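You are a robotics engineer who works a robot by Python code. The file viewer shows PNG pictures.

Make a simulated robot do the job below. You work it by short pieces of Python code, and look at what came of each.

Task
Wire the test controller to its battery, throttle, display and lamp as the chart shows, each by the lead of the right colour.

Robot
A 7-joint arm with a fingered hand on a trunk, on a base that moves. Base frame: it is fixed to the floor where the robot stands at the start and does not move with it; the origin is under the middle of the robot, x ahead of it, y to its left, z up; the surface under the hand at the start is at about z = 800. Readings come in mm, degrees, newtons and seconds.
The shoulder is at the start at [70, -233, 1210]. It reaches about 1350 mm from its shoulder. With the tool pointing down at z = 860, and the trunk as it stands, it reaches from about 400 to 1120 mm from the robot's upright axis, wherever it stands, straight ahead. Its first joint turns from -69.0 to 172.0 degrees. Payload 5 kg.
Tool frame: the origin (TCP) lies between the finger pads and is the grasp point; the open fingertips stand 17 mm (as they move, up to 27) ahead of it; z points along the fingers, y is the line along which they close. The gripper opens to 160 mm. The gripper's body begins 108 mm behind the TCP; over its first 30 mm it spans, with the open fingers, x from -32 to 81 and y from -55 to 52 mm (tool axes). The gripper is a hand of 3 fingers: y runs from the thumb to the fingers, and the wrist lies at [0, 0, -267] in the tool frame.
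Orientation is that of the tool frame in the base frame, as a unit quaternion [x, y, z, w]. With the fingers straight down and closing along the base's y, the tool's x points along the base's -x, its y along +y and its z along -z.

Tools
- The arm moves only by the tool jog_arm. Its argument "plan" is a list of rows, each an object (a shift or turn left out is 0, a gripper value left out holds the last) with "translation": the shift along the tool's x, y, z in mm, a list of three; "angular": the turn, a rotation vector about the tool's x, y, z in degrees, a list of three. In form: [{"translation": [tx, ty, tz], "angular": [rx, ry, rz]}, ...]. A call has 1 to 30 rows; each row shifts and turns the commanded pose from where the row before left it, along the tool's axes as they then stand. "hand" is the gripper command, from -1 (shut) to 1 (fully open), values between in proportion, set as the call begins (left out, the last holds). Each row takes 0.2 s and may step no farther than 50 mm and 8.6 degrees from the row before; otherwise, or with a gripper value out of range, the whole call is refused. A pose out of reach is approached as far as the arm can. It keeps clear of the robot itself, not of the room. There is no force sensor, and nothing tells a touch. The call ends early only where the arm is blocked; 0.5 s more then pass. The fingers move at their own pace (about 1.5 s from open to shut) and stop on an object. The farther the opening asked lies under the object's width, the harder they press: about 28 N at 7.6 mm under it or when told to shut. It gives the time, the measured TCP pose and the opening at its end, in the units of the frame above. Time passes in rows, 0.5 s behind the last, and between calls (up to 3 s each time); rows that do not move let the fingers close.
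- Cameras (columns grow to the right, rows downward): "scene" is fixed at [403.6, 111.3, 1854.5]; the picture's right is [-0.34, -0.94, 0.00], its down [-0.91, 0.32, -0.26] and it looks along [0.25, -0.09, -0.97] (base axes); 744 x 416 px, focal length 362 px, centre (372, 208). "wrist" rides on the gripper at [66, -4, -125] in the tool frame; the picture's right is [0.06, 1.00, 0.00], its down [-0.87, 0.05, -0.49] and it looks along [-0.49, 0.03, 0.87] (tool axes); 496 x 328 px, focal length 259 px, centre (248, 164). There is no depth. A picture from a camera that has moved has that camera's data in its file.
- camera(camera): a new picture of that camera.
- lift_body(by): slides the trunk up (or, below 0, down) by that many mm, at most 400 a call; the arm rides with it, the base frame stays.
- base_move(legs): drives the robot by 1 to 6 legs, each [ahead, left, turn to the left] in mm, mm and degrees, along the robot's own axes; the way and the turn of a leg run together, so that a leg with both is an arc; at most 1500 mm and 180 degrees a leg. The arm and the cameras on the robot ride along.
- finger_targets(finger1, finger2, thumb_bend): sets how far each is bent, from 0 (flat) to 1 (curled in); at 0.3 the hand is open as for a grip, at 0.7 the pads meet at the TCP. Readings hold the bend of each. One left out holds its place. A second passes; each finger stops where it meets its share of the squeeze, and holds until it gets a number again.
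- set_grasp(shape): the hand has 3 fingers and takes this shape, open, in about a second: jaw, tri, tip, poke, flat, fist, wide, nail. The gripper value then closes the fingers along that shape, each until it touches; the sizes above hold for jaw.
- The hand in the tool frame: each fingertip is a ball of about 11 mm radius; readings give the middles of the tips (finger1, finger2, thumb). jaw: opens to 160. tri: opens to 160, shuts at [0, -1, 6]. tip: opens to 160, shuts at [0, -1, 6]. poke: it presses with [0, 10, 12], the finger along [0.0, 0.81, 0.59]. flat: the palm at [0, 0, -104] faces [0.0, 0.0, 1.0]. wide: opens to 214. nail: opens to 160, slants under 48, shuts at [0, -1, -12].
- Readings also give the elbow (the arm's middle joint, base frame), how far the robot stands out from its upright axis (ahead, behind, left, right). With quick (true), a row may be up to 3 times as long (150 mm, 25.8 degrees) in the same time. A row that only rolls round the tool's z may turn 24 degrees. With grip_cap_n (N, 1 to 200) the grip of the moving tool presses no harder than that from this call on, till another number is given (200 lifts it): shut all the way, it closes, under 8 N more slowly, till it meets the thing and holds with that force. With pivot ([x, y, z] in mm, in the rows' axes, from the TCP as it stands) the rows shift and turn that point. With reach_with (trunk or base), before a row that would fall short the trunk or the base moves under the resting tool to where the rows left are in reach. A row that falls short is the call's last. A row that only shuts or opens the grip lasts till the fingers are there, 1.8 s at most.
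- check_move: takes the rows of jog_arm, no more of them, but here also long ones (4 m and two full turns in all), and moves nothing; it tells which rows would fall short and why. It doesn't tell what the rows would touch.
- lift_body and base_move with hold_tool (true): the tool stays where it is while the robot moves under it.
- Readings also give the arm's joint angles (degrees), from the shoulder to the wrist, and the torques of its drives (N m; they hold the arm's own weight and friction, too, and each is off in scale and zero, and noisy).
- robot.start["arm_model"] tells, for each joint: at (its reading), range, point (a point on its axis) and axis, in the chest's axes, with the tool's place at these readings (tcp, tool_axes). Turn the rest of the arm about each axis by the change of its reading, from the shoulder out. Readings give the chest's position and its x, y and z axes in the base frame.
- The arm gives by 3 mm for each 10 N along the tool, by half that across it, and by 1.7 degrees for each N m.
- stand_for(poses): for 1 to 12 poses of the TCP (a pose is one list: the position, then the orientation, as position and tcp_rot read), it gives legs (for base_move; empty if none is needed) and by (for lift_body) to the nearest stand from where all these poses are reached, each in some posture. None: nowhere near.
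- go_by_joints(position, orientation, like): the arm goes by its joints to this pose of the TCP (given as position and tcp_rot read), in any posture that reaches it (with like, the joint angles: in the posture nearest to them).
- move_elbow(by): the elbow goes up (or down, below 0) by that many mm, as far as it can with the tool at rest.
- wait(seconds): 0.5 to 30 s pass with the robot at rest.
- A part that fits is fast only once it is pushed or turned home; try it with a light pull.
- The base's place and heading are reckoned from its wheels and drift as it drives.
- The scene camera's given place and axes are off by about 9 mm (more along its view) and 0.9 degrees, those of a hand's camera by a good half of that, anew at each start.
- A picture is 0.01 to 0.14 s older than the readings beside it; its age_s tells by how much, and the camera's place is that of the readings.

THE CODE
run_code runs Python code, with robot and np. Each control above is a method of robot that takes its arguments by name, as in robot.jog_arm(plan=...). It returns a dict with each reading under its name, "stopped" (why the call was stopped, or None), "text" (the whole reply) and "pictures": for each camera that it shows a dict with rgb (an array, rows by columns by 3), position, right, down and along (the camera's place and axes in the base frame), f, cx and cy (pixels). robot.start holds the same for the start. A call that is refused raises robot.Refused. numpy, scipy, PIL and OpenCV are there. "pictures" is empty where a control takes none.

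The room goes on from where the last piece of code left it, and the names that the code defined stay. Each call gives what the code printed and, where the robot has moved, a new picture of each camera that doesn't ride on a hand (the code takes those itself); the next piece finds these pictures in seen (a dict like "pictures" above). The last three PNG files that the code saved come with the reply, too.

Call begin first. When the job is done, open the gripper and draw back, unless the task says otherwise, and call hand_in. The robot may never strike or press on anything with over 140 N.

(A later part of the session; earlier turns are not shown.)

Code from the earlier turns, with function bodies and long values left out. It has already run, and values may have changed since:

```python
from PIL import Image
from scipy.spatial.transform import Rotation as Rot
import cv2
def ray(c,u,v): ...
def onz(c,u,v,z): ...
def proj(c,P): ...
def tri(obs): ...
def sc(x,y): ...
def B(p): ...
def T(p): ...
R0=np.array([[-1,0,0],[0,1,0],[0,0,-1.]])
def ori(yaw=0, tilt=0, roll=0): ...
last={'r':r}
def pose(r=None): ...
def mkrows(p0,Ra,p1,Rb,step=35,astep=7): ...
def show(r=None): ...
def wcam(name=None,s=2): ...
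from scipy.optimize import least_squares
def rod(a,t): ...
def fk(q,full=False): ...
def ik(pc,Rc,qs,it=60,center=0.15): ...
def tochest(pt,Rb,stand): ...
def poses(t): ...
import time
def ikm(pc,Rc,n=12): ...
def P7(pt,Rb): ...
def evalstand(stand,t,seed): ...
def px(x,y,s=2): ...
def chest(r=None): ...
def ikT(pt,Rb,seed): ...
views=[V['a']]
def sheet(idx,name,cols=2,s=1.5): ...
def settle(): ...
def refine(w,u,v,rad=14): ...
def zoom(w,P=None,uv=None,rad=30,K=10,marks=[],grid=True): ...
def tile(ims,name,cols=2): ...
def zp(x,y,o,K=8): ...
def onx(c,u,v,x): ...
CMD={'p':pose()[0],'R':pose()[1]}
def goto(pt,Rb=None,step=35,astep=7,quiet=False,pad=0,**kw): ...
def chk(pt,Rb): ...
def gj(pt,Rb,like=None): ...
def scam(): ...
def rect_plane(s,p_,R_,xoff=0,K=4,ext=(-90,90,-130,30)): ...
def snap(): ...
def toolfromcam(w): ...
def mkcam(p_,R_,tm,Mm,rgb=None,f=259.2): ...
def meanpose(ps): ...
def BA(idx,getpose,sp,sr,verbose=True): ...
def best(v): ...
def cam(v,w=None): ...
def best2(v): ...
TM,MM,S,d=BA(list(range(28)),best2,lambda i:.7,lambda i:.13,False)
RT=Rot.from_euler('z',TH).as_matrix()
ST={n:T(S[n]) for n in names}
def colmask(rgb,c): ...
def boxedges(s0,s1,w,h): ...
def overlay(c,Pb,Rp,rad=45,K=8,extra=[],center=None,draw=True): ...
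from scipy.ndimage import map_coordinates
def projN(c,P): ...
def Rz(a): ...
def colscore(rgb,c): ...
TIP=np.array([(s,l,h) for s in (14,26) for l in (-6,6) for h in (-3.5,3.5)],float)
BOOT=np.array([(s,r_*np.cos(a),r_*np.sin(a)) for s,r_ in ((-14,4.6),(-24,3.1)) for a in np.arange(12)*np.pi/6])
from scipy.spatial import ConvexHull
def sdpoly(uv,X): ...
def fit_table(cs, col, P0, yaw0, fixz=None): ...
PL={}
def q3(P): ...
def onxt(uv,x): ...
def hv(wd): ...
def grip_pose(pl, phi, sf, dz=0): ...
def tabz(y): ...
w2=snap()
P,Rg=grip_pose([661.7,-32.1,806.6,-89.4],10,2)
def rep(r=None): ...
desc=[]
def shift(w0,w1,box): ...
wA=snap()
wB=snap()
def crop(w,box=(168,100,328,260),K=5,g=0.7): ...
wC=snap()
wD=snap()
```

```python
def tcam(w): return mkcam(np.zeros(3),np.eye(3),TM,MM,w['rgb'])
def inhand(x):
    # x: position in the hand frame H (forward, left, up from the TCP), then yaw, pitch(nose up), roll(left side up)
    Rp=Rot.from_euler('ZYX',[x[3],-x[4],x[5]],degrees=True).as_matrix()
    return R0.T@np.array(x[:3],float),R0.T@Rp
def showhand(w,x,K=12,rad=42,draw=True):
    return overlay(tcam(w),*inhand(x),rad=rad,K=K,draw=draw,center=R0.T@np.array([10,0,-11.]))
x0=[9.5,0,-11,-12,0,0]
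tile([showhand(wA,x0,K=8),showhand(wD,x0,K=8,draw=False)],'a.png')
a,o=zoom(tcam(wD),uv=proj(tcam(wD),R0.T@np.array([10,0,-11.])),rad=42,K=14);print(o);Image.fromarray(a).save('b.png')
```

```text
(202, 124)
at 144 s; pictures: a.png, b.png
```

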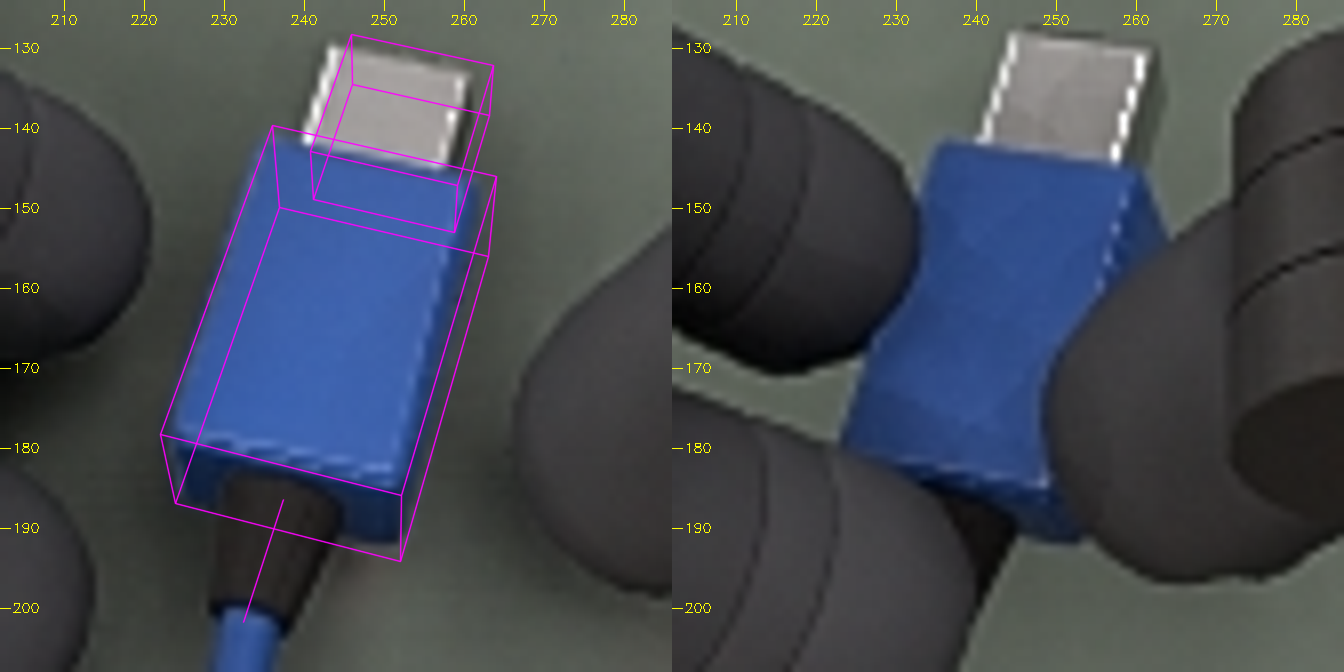

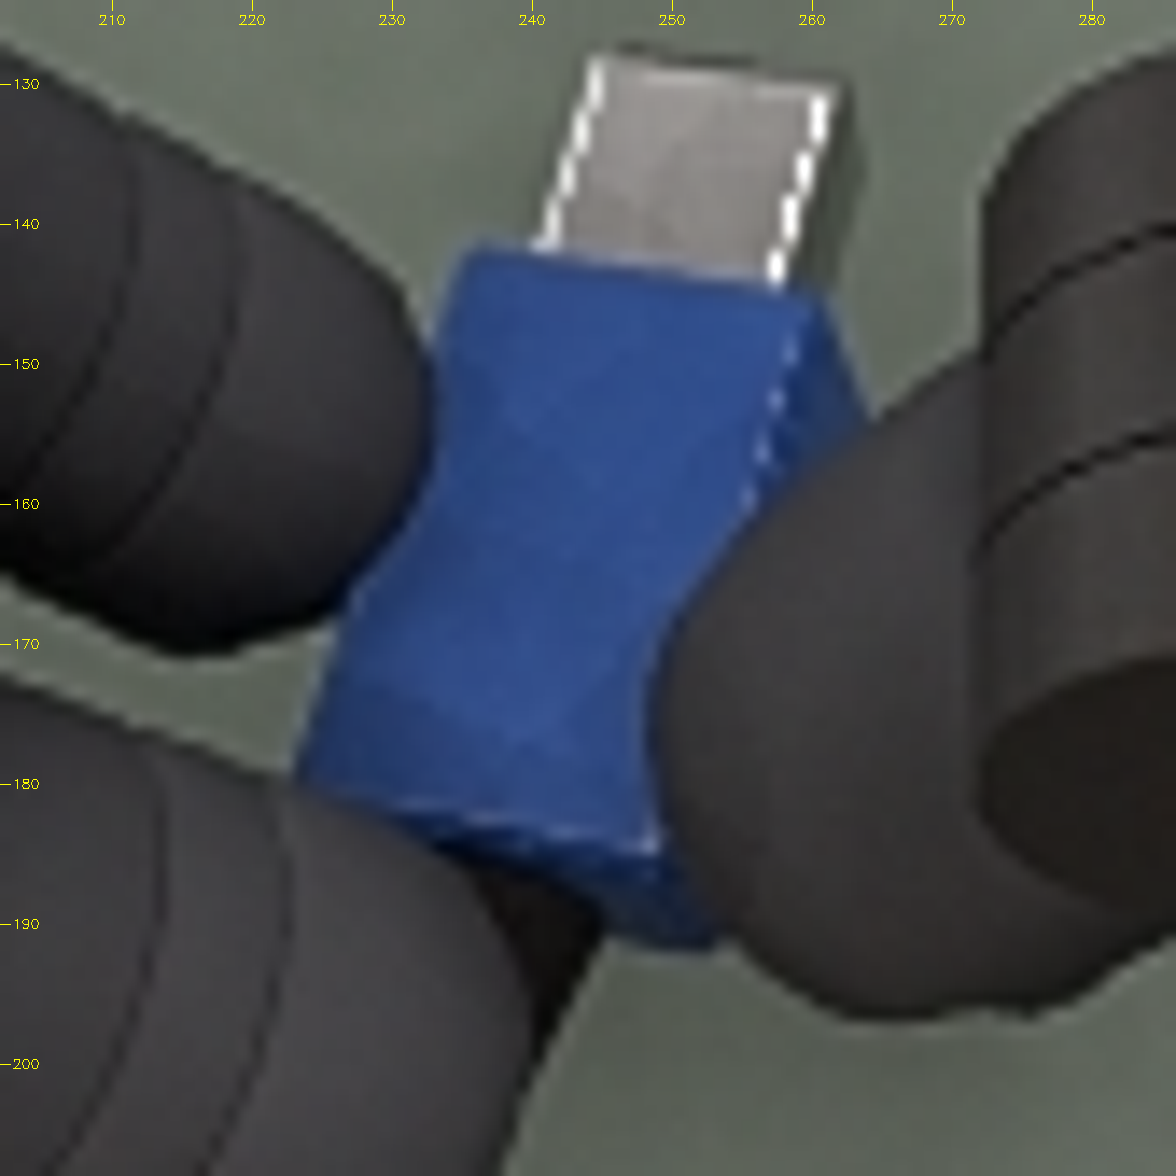

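```python
DIM=dict(L=28.,W=17.,H=12.,tl=12.,tw=12.,th=7.)
def boxpts(s0,s1,w,h,r):
    return np.array([(s,l,z_) for s in (s0+r,s1-r) for l in (-w/2+r,w/2-r) for z_ in (-h/2+r,h/2-r)])
def parts(D):
    return [(boxpts(-D['L']/2,D['L']/2,D['W'],D['H'],.8),.8),(boxpts(D['L']/2-1,D['L']/2+D['tl'],D['tw'],D['th'],.4),.4)]
def fingercaps(r):
    f1,f2,th=np.array(r['fingertips']);caps=[]
    for p_,x in ((f1,15),(f2,-15)):
        a=np.array([x,p_[1],6.]);b=a+[0,20,-15.5];caps+=[(a,b,11.),(b,b+[0,17,-36],12.)]
    a=np.array([0,th[1],5.]);b=a+[0,-11.5,-24];caps+=[(a,b,12.2),(b+[12,0,0],b-[12,0,0],11.5),(b,b+[0,-23,-33],13.5)]
    return caps
def occl(ctool,caps,X,mg=1.5):
    m=np.zeros(len(X),bool)
    for a,b,rad in caps:
        for t in np.linspace(0,1,8):
            P=a+(b-a)*t;uv=projN(ctool,P[None])[0];dz=(P-ctool['position'])@ctool['along']
            m|=np.linalg.norm(X-uv,axis=1)<rad*ctool['f']/dz*1.02+mg
    return m
def edgesamples(c,Pb,Rp,D,occ=None,srch=2.5,usetip=True):
    img=c['rgb'].astype(np.float32);out=[];pr=parts(D);uvs=[projN(c,Pb+p_@Rp.T) for p_,_ in pr]
    sc_=c['f']/((Pb-c['position'])@c['along']);bootuv=projN(c,Pb+BOOT@Rp.T)
    for k,(pts,rad) in enumerate(pr):
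        if k==1 and not usetip: continue
        uv=uvs[k];hvx=ConvexHull(uv).vertices
        for i,j in zip(hvx,np.roll(hvx,-1)):
            d=uv[j]-uv[i];Ln=np.linalg.norm(d)
            if Ln<4: continue
            n=np.array([d[1],-d[0]])/Ln
            for t in np.arange(1.5,Ln-1.4,1.)/Ln:
                X=uv[i]+d*t+n*rad*sc_
                if sdpoly(bootuv,X[None])[0]<2: continue
                if k==1 and sdpoly(uvs[0],X[None])[0]<3: continue
                if occ is not None and occ(X[None])[0]: continue
                ts=np.arange(-srch-1,srch+1.01,.25);Q=X+ts[:,None]*n-.5
                pf=np.stack([map_coordinates(img[...,ch],[Q[:,1],Q[:,0]],order=1) for ch in range(3)],1)
                g=np.linalg.norm(pf[4:]-pf[:-4],axis=1);tt=ts[2:-2];a=g.argmax()
                if g[a]<14 or a<2 or a>len(g)-3: continue
                lo=max(0,a-4);hi=a+5;wg=np.maximum(g[lo:hi]-.5*g[a],0)
                out.append((k,i,j,t,X+n*(wg@tt[lo:hi]/wg.sum()),min(1,g[a]/35)))
    return out
def edgeres(c,Pb,Rp,D,sm):
    pr=parts(D);uvs=[projN(c,Pb+p_@Rp.T) for p_,_ in pr];sc_=c['f']/((Pb-c['position'])@c['along']);e=[]
    for k,i,j,t,X,wt in sm:
        uv=uvs[k];d=uv[j]-uv[i];n=np.array([d[1],-d[0]])/np.linalg.norm(d);e.append(wt*((X-uv[i])@n-pr[k][1]*sc_))
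    return np.array(e)
iA=[i for i,v in enumerate(views) if v[0] is wA][0];i2=[i for i,v in enumerate(views) if v[0] is w2][0]
sets=[('bR',[5,6,7,26,27,28,i2-1,i2,iA]),('bL',[0,1,24,25]),('gL',[0,13,25]),('gR',[5,6,7,8,27,28])]
keys=list(DIM);items=[(a,i) for a,(n,idx) in enumerate(sets) for i in idx if not (n=='bR' and i==28)]
x=np.r_[[DIM[k] for k in keys],np.concatenate([[*PL[n][:2],tabz(PL[n][1])+6,PL[n][3]] for n,_ in sets]),np.zeros(3*len(items))]
cs={i:cam(views[i]) for a,i in items}
def unp(x,m):
    a,i=items[m];pl=x[6+4*a:10+4*a];return cs[i],B(pl[:3]+x[22+3*m:25+3*m]),RT@Rz(pl[3]),dict(zip(keys,x[:6]))
for it in range(3):
    sms=[edgesamples(*unp(x,m),srch=3 if it==0 else 2) for m in range(len(items))]
    s=least_squares(lambda x:np.r_[np.concatenate([edgeres(*unp(x,m),sms[m]) for m in range(len(items))])/.5,x[22:]/.5],x,loss='soft_l1',max_nfev=8);x=s.x
    print(np.round(x[:6],2).tolist(),x[6:22].reshape(4,4).round(1).tolist(),np.median(np.abs(s.fun))*.5)
```

```text
[27.08, 16.66, 14.02, 11.42, 11.3, 8.31] [[662.7, -33.2, 805.0, -89.4], [656.3, 522.0, 804.4, 90.8], [703.2, 561.1, 805.0, 92.0], [724.2, 6.7, 805.6, -87.8]] 0.17350103792889682
[27.0, 16.69, 14.05, 11.36, 11.33, 8.7] [[662.8, -33.4, 804.7, -89.6], [656.3, 522.0, 804.3, 90.8], [703.1, 561.2, 805.0, 92.1], [724.3, 6.7, 805.5, -87.9]] 0.17453551657966515
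[26.96, 16.66, 14.09, 11.38, 11.34, 8.68] [[662.8, -33.4, 804.7, -89.6], [656.3, 522.1, 804.3, 90.8], [703.1, 561.2, 805.1, 92.1], [724.4, 6.7, 805.4, -87.9]] 0.1741353948261728
at 144 s; pictures: none, as the robot has not moved
```

```python
DIM=dict(L=27.,W=16.7,H=13.5,tl=11.4,tw=11.3,th=8.)
PE=boxedges(-13.5,13.5,16.7,13.5)+boxedges(13.5,24.9,11.3,8)+[((-13.5,0,0),(-23.5,0,0))]
BODY=np.array([(s,l,h) for s in (-13.5,13.5) for l in (-8.35,8.35) for h in (-6.75,6.75)],float)
def fithand(w,r,x0,prior=(5,5,1.5,10,8,20),pts=[],its=(3.5,2.5,1.5,1.5),xp=None):
    c=tcam(w);caps=fingercaps(r);x=np.array(x0,float);xp=x.copy() if xp is None else np.array(xp,float)
    for sr in its:
        sm=edgesamples(c,*inhand(x),DIM,occ=lambda X:occl(c,caps,X),srch=sr)
        def f(x):
            Pb,Rp=inhand(x);e=[edgeres(c,Pb,Rp,DIM,sm)/.7,(x-xp)/np.array(prior)]
            for m,uv in pts: e.append((proj(c,Pb+Rp@np.array(m))-uv)/.3)
            return np.concatenate(e)
        s=least_squares(f,x,loss='soft_l1');x=s.x
    sd=np.sqrt(np.diag(np.linalg.inv(s.jac.T@s.jac)))
    return x,sd,len(sm)
def rd(w): return [v[1] for v in views if v[0] is w][0]
xA=fithand(wA,rd(wA),[9.5,0.5,-13,-10,0,0]);print(xA)
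xB=fithand(wB,rd(wB),xA[0]);print(xB)
K=14
pts=[((24.9,5.5,3.8),zp(590,55,o,K)),((24.9,-5.5,3.8),zp(836,88,o,K)),((13.3,8.1,6.5),zp(462,242,o,K)),((13.3,-8.1,6.5),zp(818,292,o,K)),((-13.2,-8,6.4),zp(657,848,o,K))]
xD=fithand(wD,rd(wD),xB[0]+[0,0,0,0,3,-20],pts=pts);print(xD)
tile([showhand(wA,xA[0],K=8),showhand(wB,xB[0],K=8),showhand(wD,xD[0],K=8)],'a.png')
```

```text
(array([ 11.5,   1.4, -14.3, -10.3,   0.5,   4. ]), array([0.7, 0.1, 1.1, 0.4, 1.1, 0.9]), 129)
(array([ 11.3,   0.9, -14.7, -11.6,   1.6,   1.1]), array([0.7, 0.2, 1.1, 0.5, 1.1, 1.9]), 66)
(array([  9.7,  -0. , -11.5, -11.3,   7.3,  -8.9]), array([0.6, 0.1, 0.9, 0.3, 0.9, 1.2]), 65)
at 144 s; pictures: a.png
```

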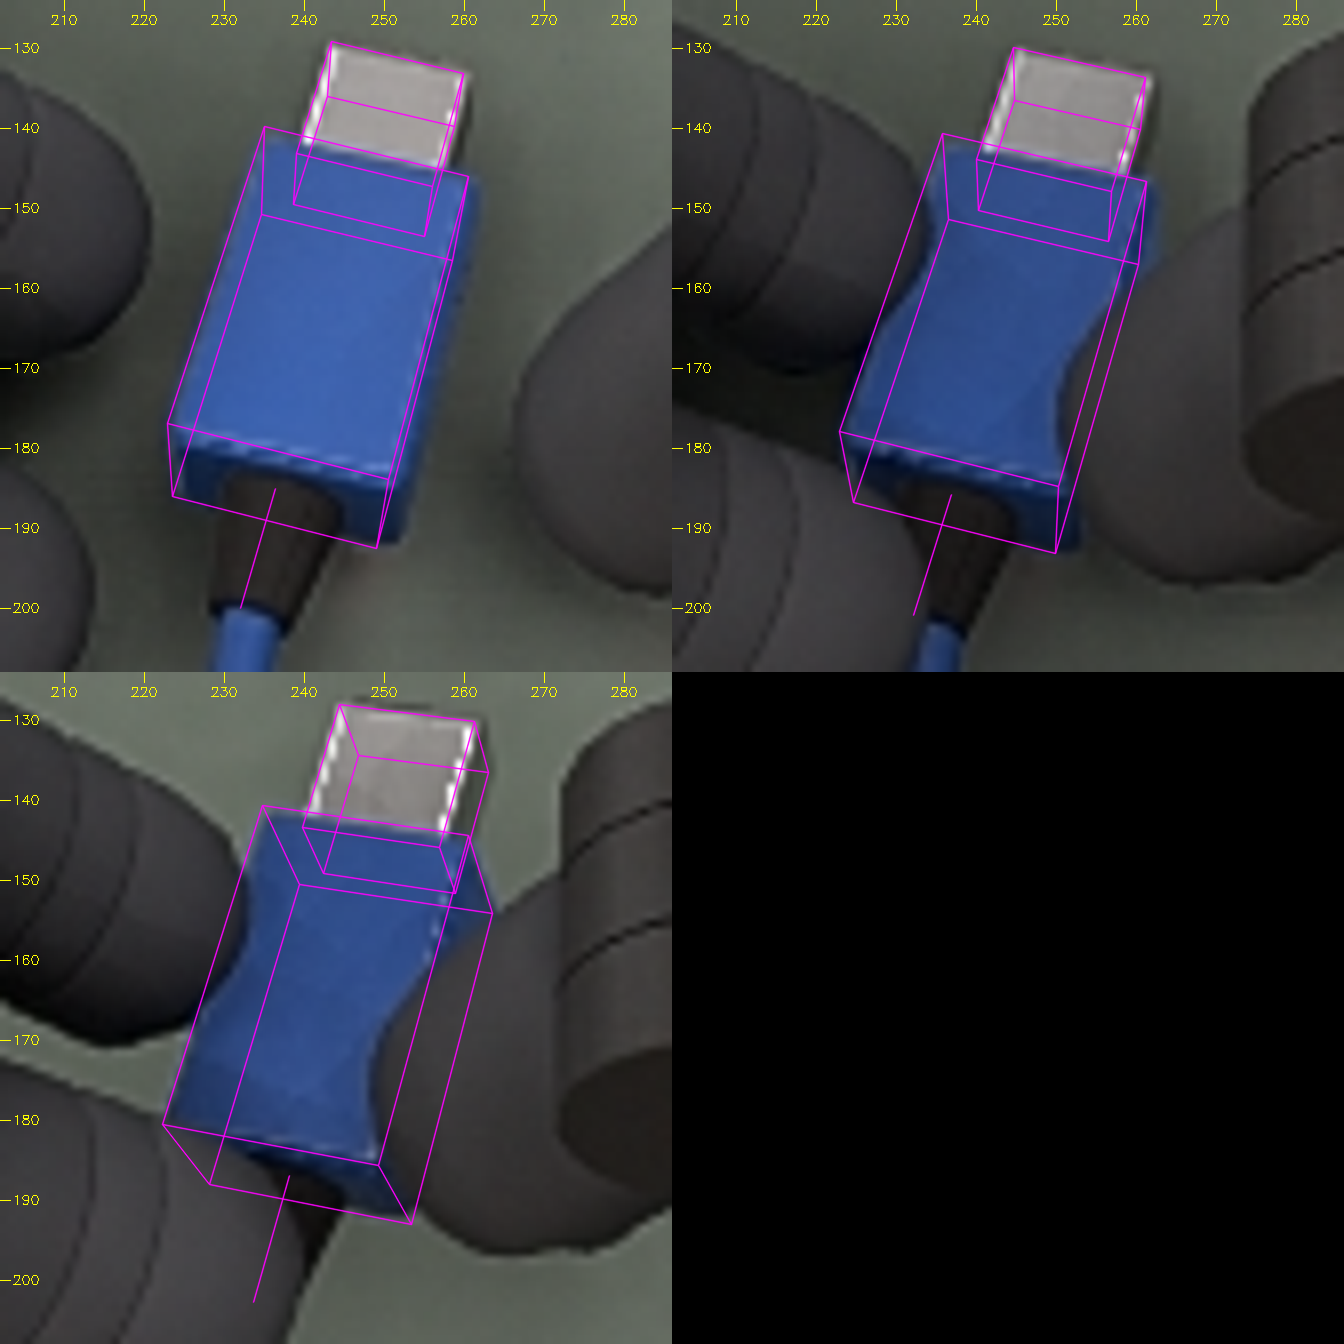

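```python
from scipy.special import erf
def faces(s0,s1,w,h):
    a,b=w/2,h/2
    return [((0,0,1),[(s0,-a,b),(s1,-a,b),(s1,a,b),(s0,a,b)]),((0,0,-1),[(s0,-a,-b),(s1,-a,-b),(s1,a,-b),(s0,a,-b)]),
            ((0,1,0),[(s0,a,-b),(s1,a,-b),(s1,a,b),(s0,a,b)]),((0,-1,0),[(s0,-a,-b),(s1,-a,-b),(s1,-a,b),(s0,-a,b)]),
            ((-1,0,0),[(s0,-a,-b),(s0,a,-b),(s0,a,b),(s0,-a,b)]),((1,0,0),[(s1,-a,-b),(s1,a,-b),(s1,a,b),(s1,-a,b)])]
def cover(uv,X,sg):
    d=np.roll(uv,-1,0)-uv;ar=np.sum(uv[:,0]*np.roll(uv[:,1],-1)-uv[:,1]*np.roll(uv[:,0],-1))
    n=np.c_[d[:,1],-d[:,0]]*np.sign(ar)/(np.linalg.norm(d,axis=1)[:,None]+1e-9)
    sd=X@n.T-(uv*n).sum(1);c=.5-.5*erf(sd/(sg*1.414))
    if len(uv)==4: return np.clip(c[:,0]+c[:,2]-1,0,1)*np.clip(c[:,1]+c[:,3]-1,0,1)
    return c.min(1)
def layers(c,Pb,Rp,D,X,sg):
    cl=Rp.T@(c['position']-Pb);L2=D['L']/2;grp={}
    for nm,fs in (('body',faces(-L2,L2,D['W'],D['H'])),('tip',faces(L2,L2+D['tl'],D['tw'],D['th']))):
        g=[]
        for n,q in fs:
            q=np.array(q,float)
            if nm=='tip' and n==(-1,0,0): continue
            g.append(cover(projN(c,Pb+q@Rp.T),X,sg) if (cl-q[0])@n>0 else np.zeros(len(X)))
        grp[nm]=g
    bt=np.array([(s,r_*np.cos(a),r_*np.sin(a)) for s,r_ in ((-L2,D['b0']),(-L2-D['bl'],D['b1'])) for a in np.arange(12)*np.pi/6])
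    uv=projN(c,Pb+bt@Rp.T);grp['boot']=[cover(uv[ConvexHull(uv).vertices],X,sg)]
    order=['boot','body','tip'] if cl[0]<-L2 else (['tip','body','boot'] if cl[0]>L2 else ['body','boot','tip'])
    rem=np.ones(len(X));out=[]
    for nm in order:
        tot=np.clip(sum(grp[nm]),0,1);out+=[g*rem for g in grp[nm]];rem=rem*(1-tot)
    return out,rem
def prep(c,Pb,Rp,D,occ=None,mg=4):
    pts=np.vstack([BODY,TIP-[1,0,0],BOOT]);uvs=[projN(c,Pb+p_@Rp.T) for p_ in (BODY,TIP-[1,0,0],BOOT+[2,0,0])];uv=np.vstack(uvs)
    lo=np.maximum(uv.min(0)-mg-1,0).astype(int);hi=np.minimum(uv.max(0)+mg+2,[495,327]).astype(int)
    U,Vv=np.meshgrid(np.arange(lo[0],hi[0]),np.arange(lo[1],hi[1]));X=np.c_[U.ravel(),Vv.ravel()]+.5
    k=np.min([sdpoly(u,X) for u in uvs],0)<mg
    k&=sdpoly(projN(c,Pb+(BOOT+[-8,0,0])@Rp.T),X)>2
    if occ is not None: k&=~occ(X)
    X=X[k];ycc=cv2.cvtColor(c['rgb'],cv2.COLOR_RGB2YCrCb).astype(float)[X[:,1].astype(int),X[:,0].astype(int)]
    ycc[:,0]=np.log(ycc[:,0]+25)*80
    return X,ycc
def synres(c,Pb,Rp,D,dat,sg=.6,sgc=1.1):
    X,ycc=dat;Xn=(X-X.mean(0))/25;out=[]
    for s_,ch in ((sg,[0]),(sgc,[1,2])):
        ls,bg=layers(c,Pb,Rp,D,X,s_)
        A=np.c_[np.array(ls+[bg]).T];n1=A.shape[1]
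        A=np.c_[A,A*Xn[:,:1],A*Xn[:,1:],bg*Xn[:,0]**2,bg*Xn[:,1]**2,bg*Xn[:,0]*Xn[:,1]]
        lam=np.r_[np.full(n1,.02),np.full(A.shape[1]-n1,1.)];Y=ycc[:,ch]-ycc[:,ch].mean(0)
        co=np.linalg.solve(A.T@A+np.diag(lam),A.T@Y);out.append((Y-A@co).ravel()*(1 if ch==[0] else 1.3))
    return np.concatenate(out)/6
DIM.update(b0=4.4,b1=3.,bl=9.5)
keys=list(DIM);nk=len(keys)
use=[('bR',[5,6,26,27,i2,iA]),('bL',[0,1,24,25]),('gL',[13,25]),('gR',[8,27])]
items=[(a,i) for a,(n,idx) in enumerate(use) for i in idx]
pl0=x[6:22].reshape(4,4).copy()
y=np.r_[[DIM[k] for k in keys],pl0.ravel(),np.zeros(3*len(items))]
def unp(x,m):
    a,i=items[m];pl=x[nk+4*a:nk+4+4*a];return cs[i],B(pl[:3]+x[nk+16+3*m:nk+19+3*m]),RT@Rz(pl[3]),dict(zip(keys,x[:nk]))
t0=time.time()
dats=[prep(*unp(y,m)) for m in range(len(items))]
for it in range(7):
    H_=np.zeros((len(y),len(y)));g_=np.zeros(len(y));cost=0
    for m,(a,i) in enumerate(items):
        ids=list(range(nk))+list(range(nk+4*a,nk+4*a+4))+list(range(nk+16+3*m,nk+19+3*m))
        r0=synres(*unp(y,m),dats[m]);J=[]
        for j in ids:
            y2=y.copy();y2[j]+=.03;J.append((synres(*unp(y2,m),dats[m])-r0)/.03)
        J=np.array(J).T;wt=1/np.sqrt(1+r0**2)*.2;H_[np.ix_(ids,ids)]+=J.T@(J*wt[:,None]);g_[ids]+=J.T@(r0*wt);cost+=np.sum(np.sqrt(1+r0**2)-1)
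    ii=np.arange(nk+16,len(y));H_[ii,ii]+=4;g_[ii]+=4*y[ii]
    y-=1.3*np.linalg.solve(H_+1e-3*np.eye(len(y)),g_)
    print(round(cost),np.round(y[:nk],2).tolist(),y[nk:nk+16].reshape(4,4)[:,2].round(1),round(time.time()-t0))
```

```text
24417 [27.26, 16.99, 12.5, 11.5, 11.64, 7.82, 4.42, 12.31, -46.62] [804.4 804.1 805.  805.9] 3
79147 [27.47, 17.22, 11.72, 11.49, 11.89, 7.06, 3.76, 69.7, -388.73] [804.9 804.7 804.7 805.6] 5
71240 [27.39, 17.38, 11.32, 11.4, 12.0, 7.52, 2.97, 75.83, -407.63] [805.5 804.8 804.4 806.6] 7
64878 [27.4, 17.42, 11.14, 11.43, 12.06, 7.25, 2.07, 83.83, -428.98] [805.9 804.9 804.  806.6] 9
58900 [27.44, 17.45, 11.05, 11.44, 11.97, 6.39, 1.19, 92.76, -453.55] [805.8 804.7 803.6 806.5] 12
53349 [27.51, 17.49, 11.05, 11.46, 11.96, 5.53, 0.39, 102.16, -481.83] [805.5 804.3 803.1 806.4] 14
48125 [27.59, 17.51, 11.08, 11.43, 11.64, 5.57, -0.3, 111.17, -509.66] [805.4 804.  802.9 806.3] 16
at 144 s; pictures: none, as the robot has not moved
```

```python
y=np.r_[[DIM[k] for k in keys],pl0.ravel(),np.zeros(3*len(items))];y0=y.copy()
for it in range(9):
    H_=np.zeros((len(y),len(y)));g_=np.zeros(len(y));cost=0
    for m,(a,i) in enumerate(items):
        ids=list(range(nk-2))+list(range(nk+4*a,nk+4*a+4))+list(range(nk+16+3*m,nk+19+3*m))
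        r0=synres(*unp(y,m),dats[m]);J=[]
        for j in ids:
            y2=y.copy();y2[j]+=.03;J.append((synres(*unp(y2,m),dats[m])-r0)/.03)
        J=np.array(J).T;wt=1/np.sqrt(1+r0**2)*.2;H_[np.ix_(ids,ids)]+=J.T@(J*wt[:,None]);g_[ids]+=J.T@(r0*wt);cost+=np.sum(np.sqrt(1+r0**2)-1)
    ii=np.arange(nk+16,len(y));H_[ii,ii]+=4;g_[ii]+=4*y[ii]
    y-=1.3*np.linalg.solve(H_+1e-3*np.eye(len(y)),g_)
    print(round(cost),np.round(y[:nk],2).tolist(),y[nk:nk+16].reshape(4,4)[:,2].round(1))
DIM=dict(zip(keys,map(float,y[:nk])))
PE=boxedges(-DIM['L']/2,DIM['L']/2,DIM['W'],DIM['H'])+boxedges(DIM['L']/2,DIM['L']/2+DIM['tl'],DIM['tw'],DIM['th'])+[((-13.5,0,0),(-23.5,0,0))]
def gn(f,x0,xp,prior,n=10,eps=.03):
    x=np.array(x0,float);W=1/np.array(prior,float)**2
    for it in range(n):
        r0=f(x);J=np.array([(f(x+eps*e)-r0)/eps for e in np.eye(len(x))]).T;wt=.2/np.sqrt(1+r0**2)
        H_=J.T@(J*wt[:,None])+np.diag(W);dx=-1.3*np.linalg.solve(H_,J.T@(r0*wt)+W*(x-xp));x+=dx
        if np.abs(dx).max()<.01: break
    return x,np.sqrt(np.diag(np.linalg.inv(H_))),np.mean(np.sqrt(1+r0**2)-1)
def fithand(w,r,x0,prior=(5,5,2,10,8,20),xp=None,extra_occ=None,rounds=(1.5,.6,.6)):
    c=tcam(w);caps=fingercaps(r);x=np.array(x0,float);xp=x.copy() if xp is None else np.array(xp,float)
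    for sg in rounds:
        dat=prep(c,*inhand(x),DIM,occ=lambda X:occl(c,caps,X)|(extra_occ(X) if extra_occ else False),mg=4+(3 if sg>1 else 0))
        x,sd,cst=gn(lambda x:synres(c,*inhand(x),DIM,dat,sg,max(sg,1.1)),x,xp,prior)
    return x,sd,round(float(cst),3)
xA=fithand(wA,rd(wA),[10.5,0.5,-13,-10,0,0]);print(xA)
xB=fithand(wB,rd(wB),xA[0]);print(xB)
xC=fithand(wC,rd(wC),xA[0]+[0,0,0,0,5,-12]);print(xC)
xD=fithand(wD,rd(wD),xA[0]+[0,0,0,0,5,-12]);print(xD)
tile([showhand(wA,xA[0],K=8),showhand(wB,xB[0],K=8),showhand(wC,xC[0],K=8),showhand(wD,xD[0],K=8)],'a.png')
```

```text
24417 [27.22, 16.96, 12.5, 11.48, 11.62, 7.82, 4.74, 3.0, 9.5] [804.7 804.4 805.3 806.2]
17705 [27.29, 17.09, 12.03, 11.49, 11.65, 7.55, 4.87, 3.0, 9.5] [805.6 804.9 805.6 806.6]
15162 [27.36, 17.21, 11.83, 11.46, 11.7, 7.43, 4.96, 3.0, 9.5] [806.  804.8 805.5 806.9]
14344 [27.39, 17.28, 11.76, 11.45, 11.77, 7.42, 5.03, 3.0, 9.5] [806.1 804.6 805.4 806.8]
14096 [27.36, 17.29, 11.72, 11.42, 11.76, 7.45, 5.03, 3.0, 9.5] [806.5 804.9 805.6 807. ]
14047 [27.35, 17.29, 11.7, 11.41, 11.75, 7.44, 5.03, 3.0, 9.5] [806.6 805.  805.7 807.1]
14041 [27.34, 17.3, 11.68, 11.4, 11.74, 7.44, 5.02, 3.0, 9.5] [806.7 805.  805.7 807.1]
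14040 [27.35, 17.3, 11.67, 11.4, 11.74, 7.44, 5.02, 3.0, 9.5] [806.7 805.1 805.7 807.1]
14039 [27.35, 17.31, 11.67, 11.4, 11.74, 7.44, 5.02, 3.0, 9.5] [806.7 805.1 805.7 807.1]
(array([ 10.7,   0.6, -13.4, -10.3,   1.7,  -1.2]), array([0.3, 0. , 0.4, 0.2, 0.4, 0.5]), 0.107)
(array([  9.8,  -0.1, -12.8, -11.5,   1.7,  -4.3]), array([0.4, 0.1, 0.7, 0.2, 0.5, 0.8]), 0.12)
(array([ 11.1,   0. , -14. , -12.2,   9. , -10.9]), array([0.5, 0.1, 0.7, 0.3, 0.8, 1.1]), 0.144)
(array([ 11. ,  -0. , -13.9, -12.1,   8.2, -11.7]), array([0.3, 0.1, 0.5, 0.2, 0.6, 0.9]), 0.134)
at 144 s; pictures: a.png
```

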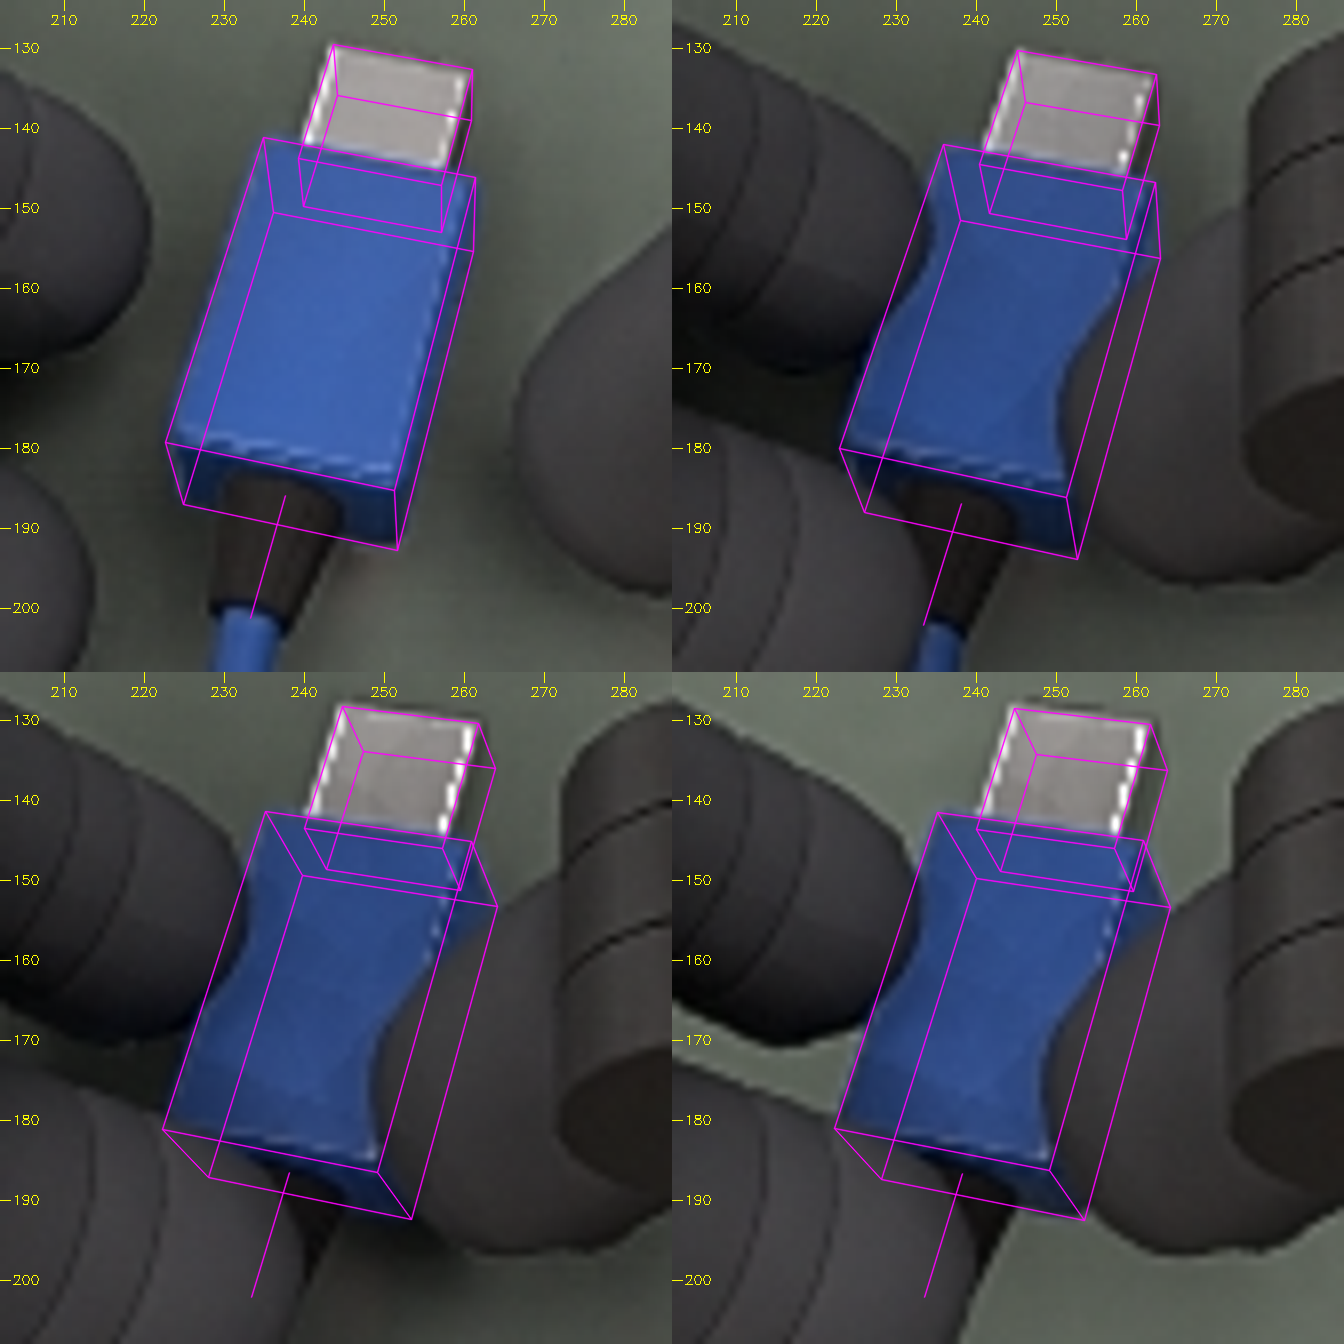

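```python
BIAS=np.array([0.3,0,-0.5,0,1.2,-0.8])
def toolfor(xh,tip,yaw=0,pitch=0,roll=0):
    # tool pose that puts the centre of the plug's tip face at 'tip' (table frame)
    Pt,Rt=inhand(xh);Rw=RT@Rot.from_euler('ZYX',[yaw,-pitch,roll],degrees=True).as_matrix()
    Rb=Rw@Rt.T;tp=Pt+Rt@[DIM['L']/2+DIM['tl'],0,0]
    return T(B(tip)-Rb@tp),Rb
xh=xD[0]-BIAS
goto([655,0,900],Rg,step=15)
Pq,Rq=toolfor(xh,ST['p4']+[-40,0,0]);print(Pq)
print(chk([650,170,905],Rq))
goto([650,170,905],Rq,step=15,astep=5)
goto(Pq+[0,0,15],Rq,step=12,quiet=True)
goto(Pq,Rq,step=8,pad=3);rep()
w=snap();xh2=fithand(w,rd(w),xD[0]);print(xh2)
wcam('a.png',3)
```

```text
T [655.9   1.8 900. ] yaw,roll,tilt [-79.2   0.1   0.1] w 8.7 q [-2.6, 110.3, -106.2, 95.5, 18.4, 14.6, 133.7] stop None
[697.5 173.5 863.5]
every row is in reach
fingertips at the last pose, as now bent (base frame): [[657.0, -28.0, 903.0], [687.0, -23.0, 901.0], [669.0, -53.0, 898.0]]
T [648.8 169.6 905.6] yaw,roll,tilt [12.4 12.1 -5. ] w 8.6 q [-17.7, 113.8, -86.1, 103.3, 20.1, 21.1, 48.0] stop None
T [697.8 173.3 864.3] yaw,roll,tilt [12.4 12.  -4.6] w 8.6 q [-18.7, 109.2, -80.7, 95.8, 16.4, 23.5, 49.7] stop None
 err [ 0.3 -0.2  0.8] w 8.6 tips [[15.5, 10.1, 4.6], [-15.6, 17.3, 6.7], [-0.2, -15.3, 4.5]] tq [1.13, 72.3, -3.15, -7.82, 0.27, 0.75]
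(array([ 11.1,   0. , -14.1, -12.7,  12.5, -15.6]), array([0.3, 0. , 0.5, 0.2, 0.5, 0.4]), 0.195)
at 152 s; pictures: scene, a.png
```

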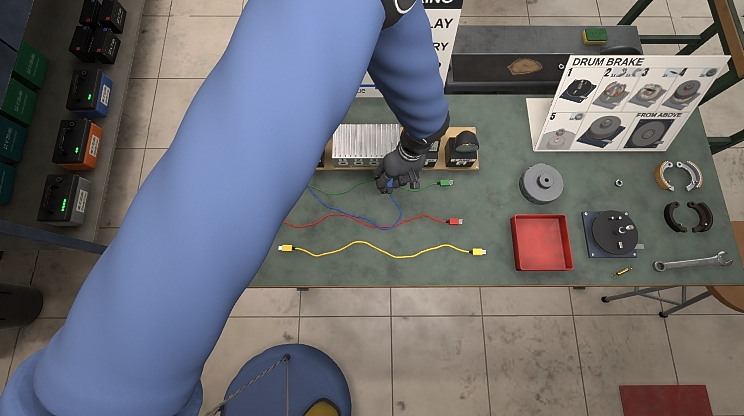

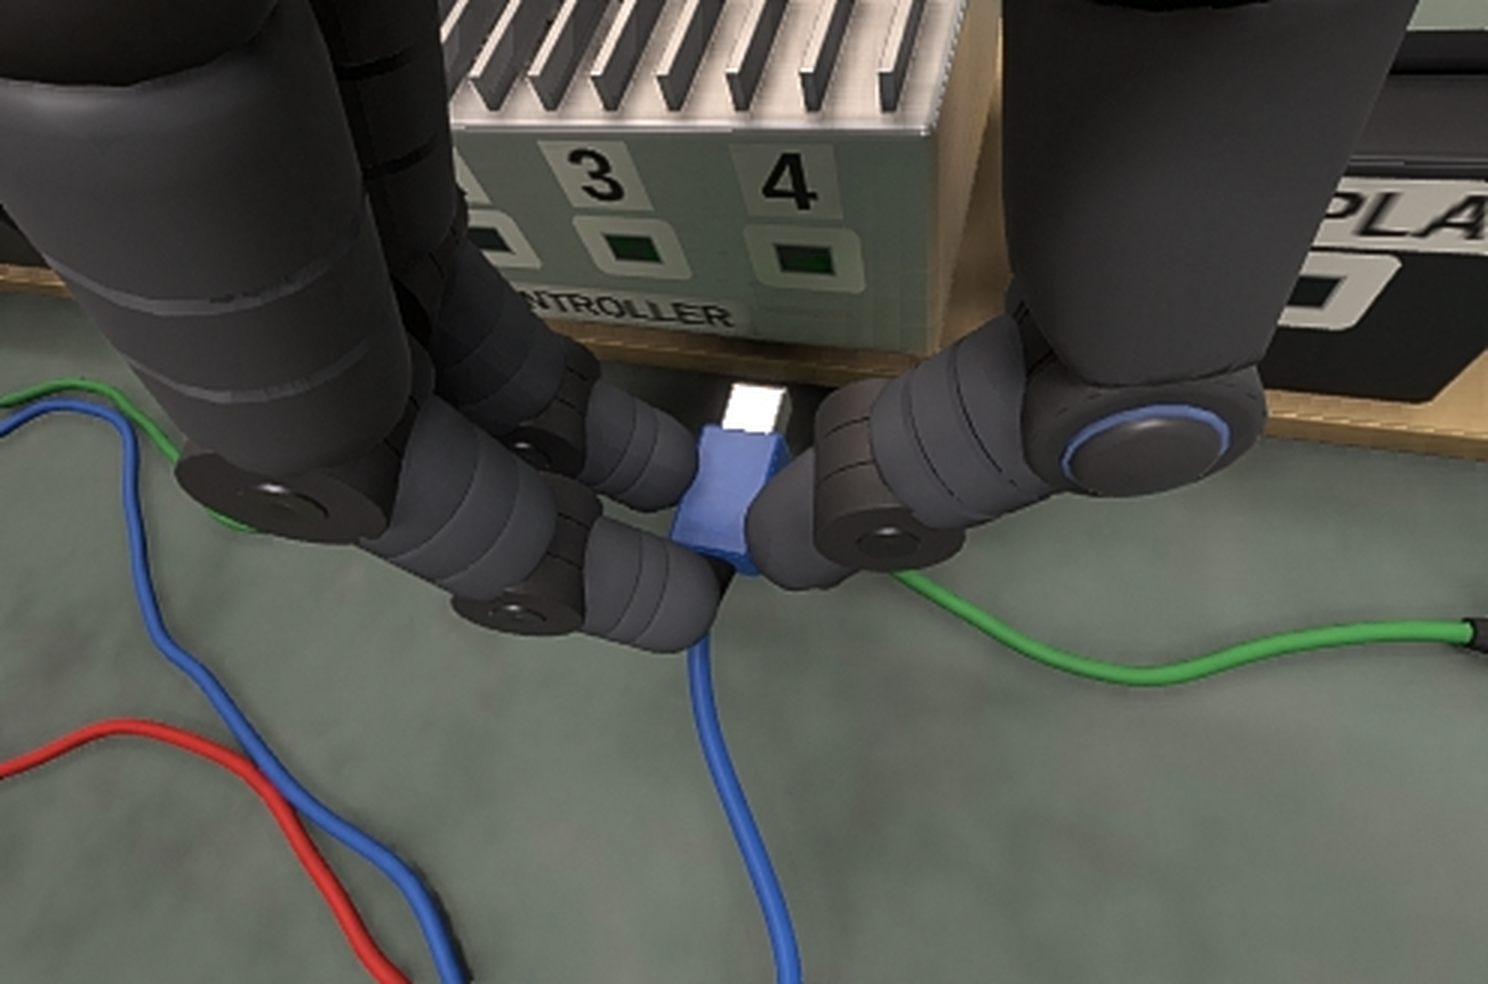

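```python
def nowcam(w,n=None):
    v=[v for v in views if v[0] is w][0]
    p_,R_=meanpose([pose(v[1]),toolfromcam(w),v[2],v[2]]);return mkcam(p_,R_,TM,MM,w['rgb']),p_,R_
def measure(w,xh,name,use=None,verbose=True):
    c,p_,R_=nowcam(w)
    # shift the camera so that the mapped sockets fall where they are seen
    A=np.eye(3)/.6**2;b=np.zeros(3)
    for n in (use or [name]):
        u,v=proj(c,B(ST[n]));u,v,a=refine(w,u,v,20);u,v,a=refine(w,u,v,20)
        d=ray(c,u,v);M=(np.eye(3)-np.outer(d,d))/.12**2;A+=M;b+=M@(B(ST[n])-c['position'])
    dp=np.linalg.solve(A,b);p_=p_+dp
    Pt,Rt=inhand(xh);tip=T(p_+R_@(Pt+Rt@[DIM['L']/2+DIM['tl'],0,0]))
    e=Rot.from_matrix(RT.T@R_@Rt).as_euler('ZYX',degrees=True)*[1,-1,1]
    if verbose: print('tip - socket',np.round(tip-ST[name],2).tolist(),'yaw,pitch,roll',e,'cam shift',T(dp),'true-cmd',T(p_-CMD['p']))
    return tip-ST[name],e,T(p_-CMD['p'])
measure(w,xh2[0]-BIAS,'p4',['p4','p3'])
tile([showhand(w,xh2[0],K=8),showhand(w,xh2[0],K=8,draw=False)],'a.png')
```

```text
tip - socket [-39.44, -0.84, 2.24] yaw,pitch,roll [-1.4  4.  -4.1] cam shift [ 0.5 -0.5  0.2] true-cmd [ 0.5 -0.3  0.7]
at 152 s; pictures: a.png
```

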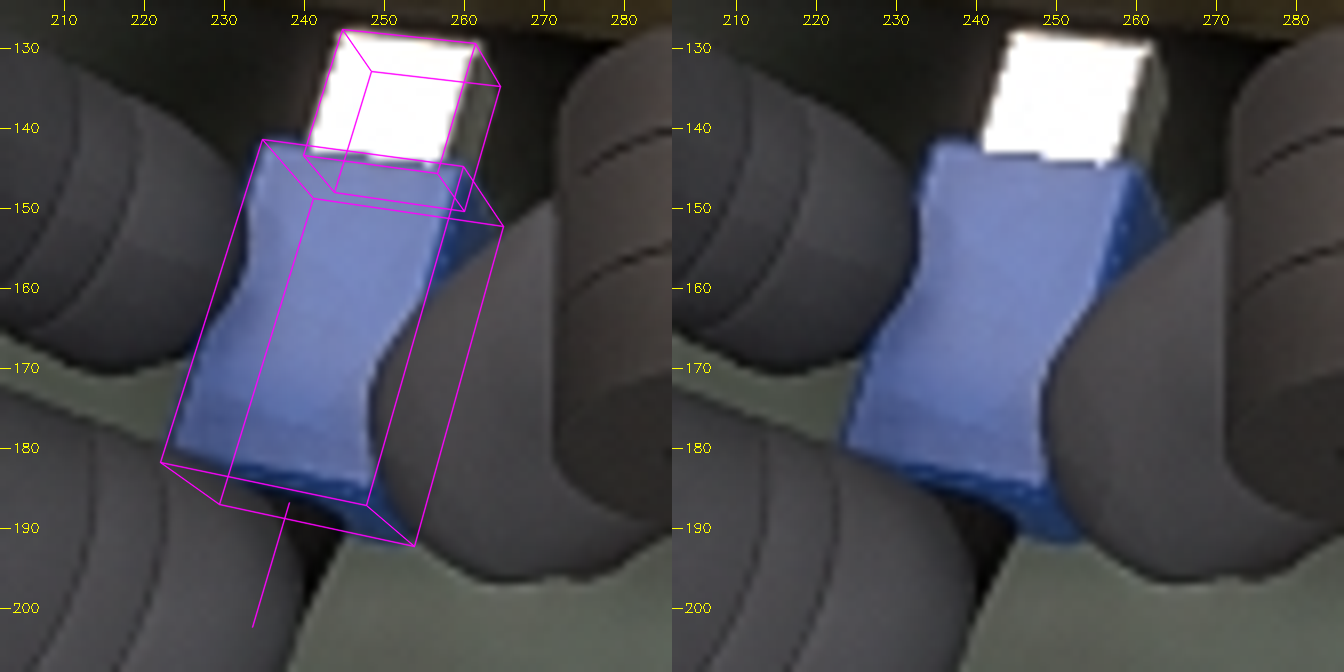

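```python
def force(r,r0):
    q=np.array(r['joint angles']);c,A=chest(r);p_,R_,pts,axs=fk(q,True)
    pc=p_+R_@np.array([-15,0,12.])
    J=np.cross(axs,pc-pts)/1000
    dt=np.array(r['joint torques'])-np.array(r0['joint torques']);sig=np.array([.4,.8,.35,.4,.07,.07,.06])
    F=np.linalg.lstsq(J/sig[:,None],dt/sig,rcond=None)[0]
    return T(A@F)   # force that the hand exerts, table frame
xh=(xD[0]*.6+xh2[0]*.4)-BIAS;print(xh)
off=np.array([0.5,-0.3,0.7])
Pq,Rq=toolfor(xh,ST['p4']+[-10,0,0]-off)
goto(Pq,Rq,step=6,pad=2,quiet=True);w=snap();measure(w,xh,'p4',['p4','p3']);print(fithand(w,rd(w),xD[0]))
Pq,Rq=toolfor(xh,ST['p4']+[-4,0,0]-off)
goto(Pq,Rq,step=3,pad=2,quiet=True);w_=snap();rep();r0=last['r']
def sockedges(n,w_=14.5,h_=10.4,dx=0):
    c=[B(ST[n]+[dx,a*w_/2,b*h_/2]) for a,b in ((1,1),(1,-1),(-1,-1),(-1,1))];return [(c[i],c[(i+1)%4]) for i in range(4)]
tile([crop(w,(208,90,298,180),8),crop(w_,(208,90,298,180),8)],'a.png')
```

```text
[ 10.7  -0.  -13.5 -12.4   8.7 -12.5]
tip - socket [2.82, 4.72, -11.31] yaw,pitch,roll [ 0.  -0.1  0.1] cam shift [ 12.6   3.5 -10.2] true-cmd [ 13.4   4.4 -10.5]
(array([ 11.2,   0.1, -14.4, -12.9,  11.2, -17.1]), array([0.3, 0.1, 0.6, 0.2, 0.6, 0.5]), 0.213)
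 err [ 1.3  0.8 -1.3] w 8.6 tips [[15.5, 10.1, 4.6], [-15.6, 17.3, 6.7], [-0.2, -15.3, 4.5]] tq [2.6, 76.56, -2.7, -9.06, 0.36, 0.67]
at 154 s; pictures: scene, a.png
```

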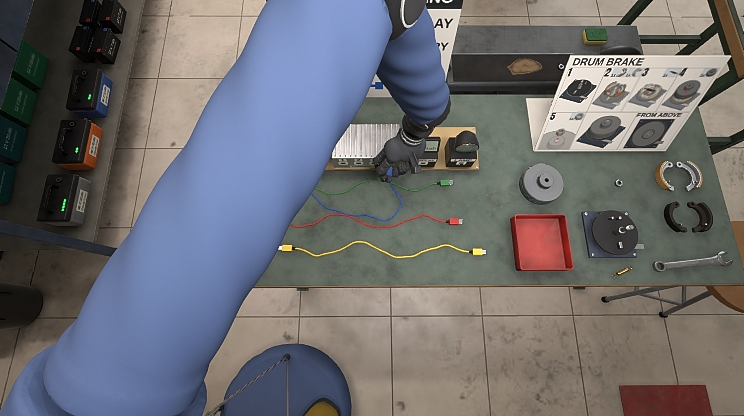

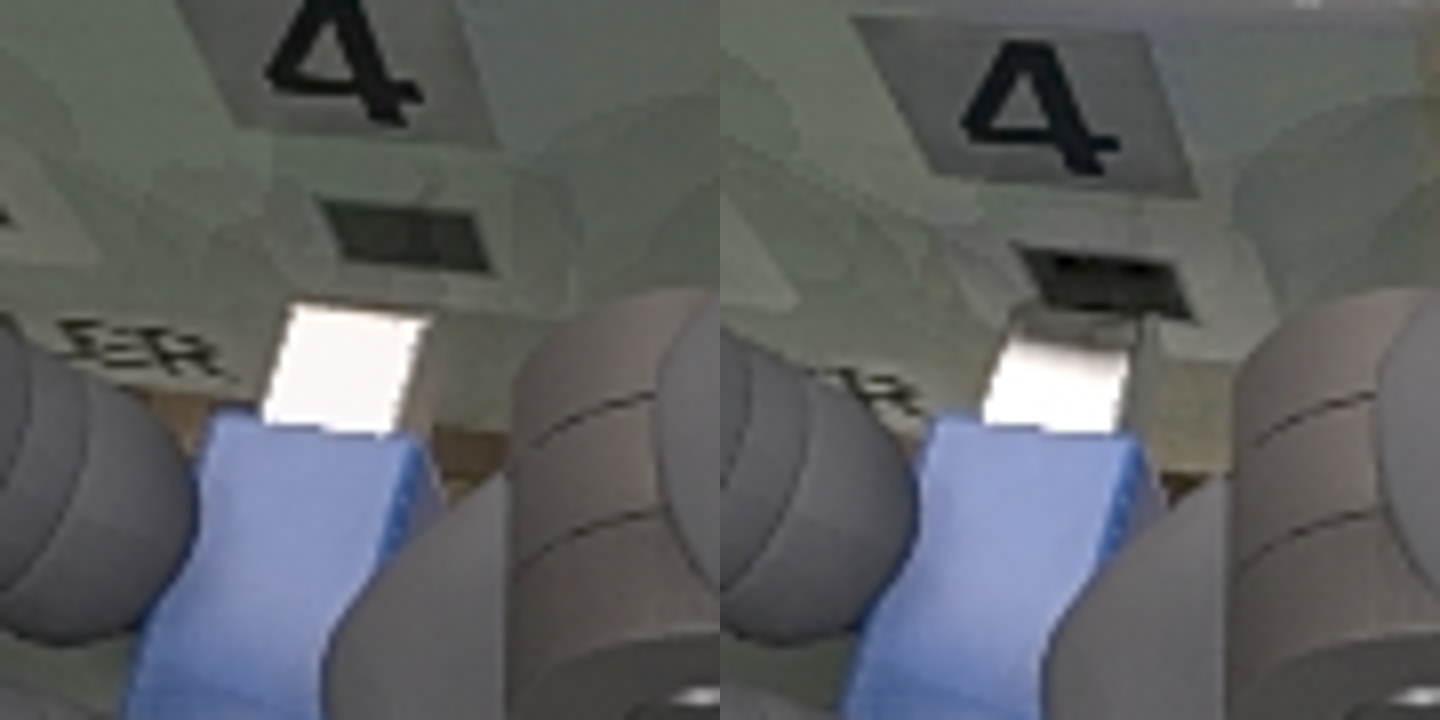

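```python
def sockfit(w,name,p_,R_,occ=None,x0=(0,0)):
    # fit the dark opening: shift (y,z) in the face plane and its size
    c=mkcam(p_,R_,TM,MM,w['rgb']);g=np.log(cv2.cvtColor(w['rgb'],cv2.COLOR_RGB2GRAY)+25.)*80
    def quad(x,e=0): return projN(c,np.array([B(ST[name]+[0,x[0]+a*(x[2]/2+e),x[1]+b*(x[3]/2+e)]) for a,b in ((1,1),(1,-1),(-1,-1),(-1,1))]))
    x=np.array([x0[0],x0[1],14.5,10.4]);xp=x.copy()
    for sg,e in ((1.5,4.5),(.7,3.5),(.7,3.5)):
        uv=quad(x,e);lo=uv.min(0).astype(int)-1;hi=uv.max(0).astype(int)+2
        U,Vv=np.meshgrid(np.arange(lo[0],hi[0]),np.arange(lo[1],hi[1]));X=np.c_[U.ravel(),Vv.ravel()]+.5
        k=sdpoly(uv,X)<0
        if occ is not None: k&=~occ(X)
        X=X[k];Y=g[X[:,1].astype(int),X[:,0].astype(int)];Xn=(X-X.mean(0))/20
        def f(x):
            A=np.c_[np.ones(len(X)),cover(quad(x),X,sg),Xn];return (Y-A@np.linalg.lstsq(A,Y,rcond=None)[0])/2
        x,sd,cst=gn(f,x,xp,(5,5,.5,.5))
    return x
def measure(w,xh,name,verbose=True):
    c,p_,R_=nowcam(w);ct=tcam(w);Pt,Rt=inhand(xh);caps=fingercaps(rd(w))
    x=sockfit(w,name,p_,R_,occ=lambda X:(sdpoly(projN(ct,Pt+(TIP-[1,0,0])@Rt.T),X)<1.5)|occl(ct,caps,X))
    Pq=B(ST[name]+[0,x[0],x[1]]);d=Pq-c['position'];d/=np.linalg.norm(d)
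    dp=(np.eye(3)-np.outer(d,d))@(B(ST[name])-Pq);p_=p_+dp
    tip=T(p_+R_@(Pt+Rt@[DIM['L']/2+DIM['tl'],0,0]))
    e=Rot.from_matrix(RT.T@R_@Rt).as_euler('ZYX',degrees=True)*[1,-1,1]
    if verbose: print('tip - socket',np.round(tip-ST[name],2).tolist(),'ypr',e,'fit',x,'true-cmd',T(p_-views[[v[0] is w for v in views].index(True)][2][0]))
    c=mkcam(p_,R_,TM,MM,(255*(w['rgb']/255.)**.7).astype(np.uint8))
    img=overlay(c,p_+R_@Pt,R_@Rt,rad=36,K=10,extra=sockedges(name,x[2],x[3]),center=p_+R_@(Pt+Rt@[20,0,3]))
    return tip-ST[name],e,img
ms=[measure(v,xh,'p4') for v in (views[-3][0],w,w_)]
tile([m[2] for m in ms[1:]],'a.png')
```

```text
tip - socket [-39.4, -0.56, 1.33] ypr [-0.5  1.6 -1.7] fit [ 0.8 -1.  13.5  9.4] true-cmd [ 0.6 -0.4  0.7]
tip - socket [-9.14, 0.74, -0.94] ypr [ 0.  -0.1  0.1] fit [ 0.9 -1.3 13.6  9.6] true-cmd [ 1.4  0.4 -0.2]
tip - socket [-4.09, 0.52, -1.58] ypr [-0.  -0.1  0. ] fit [ 0.3  0.  13.3  9.5] true-cmd [ 0.4  0.2 -0.8]
at 154 s; pictures: a.png
```

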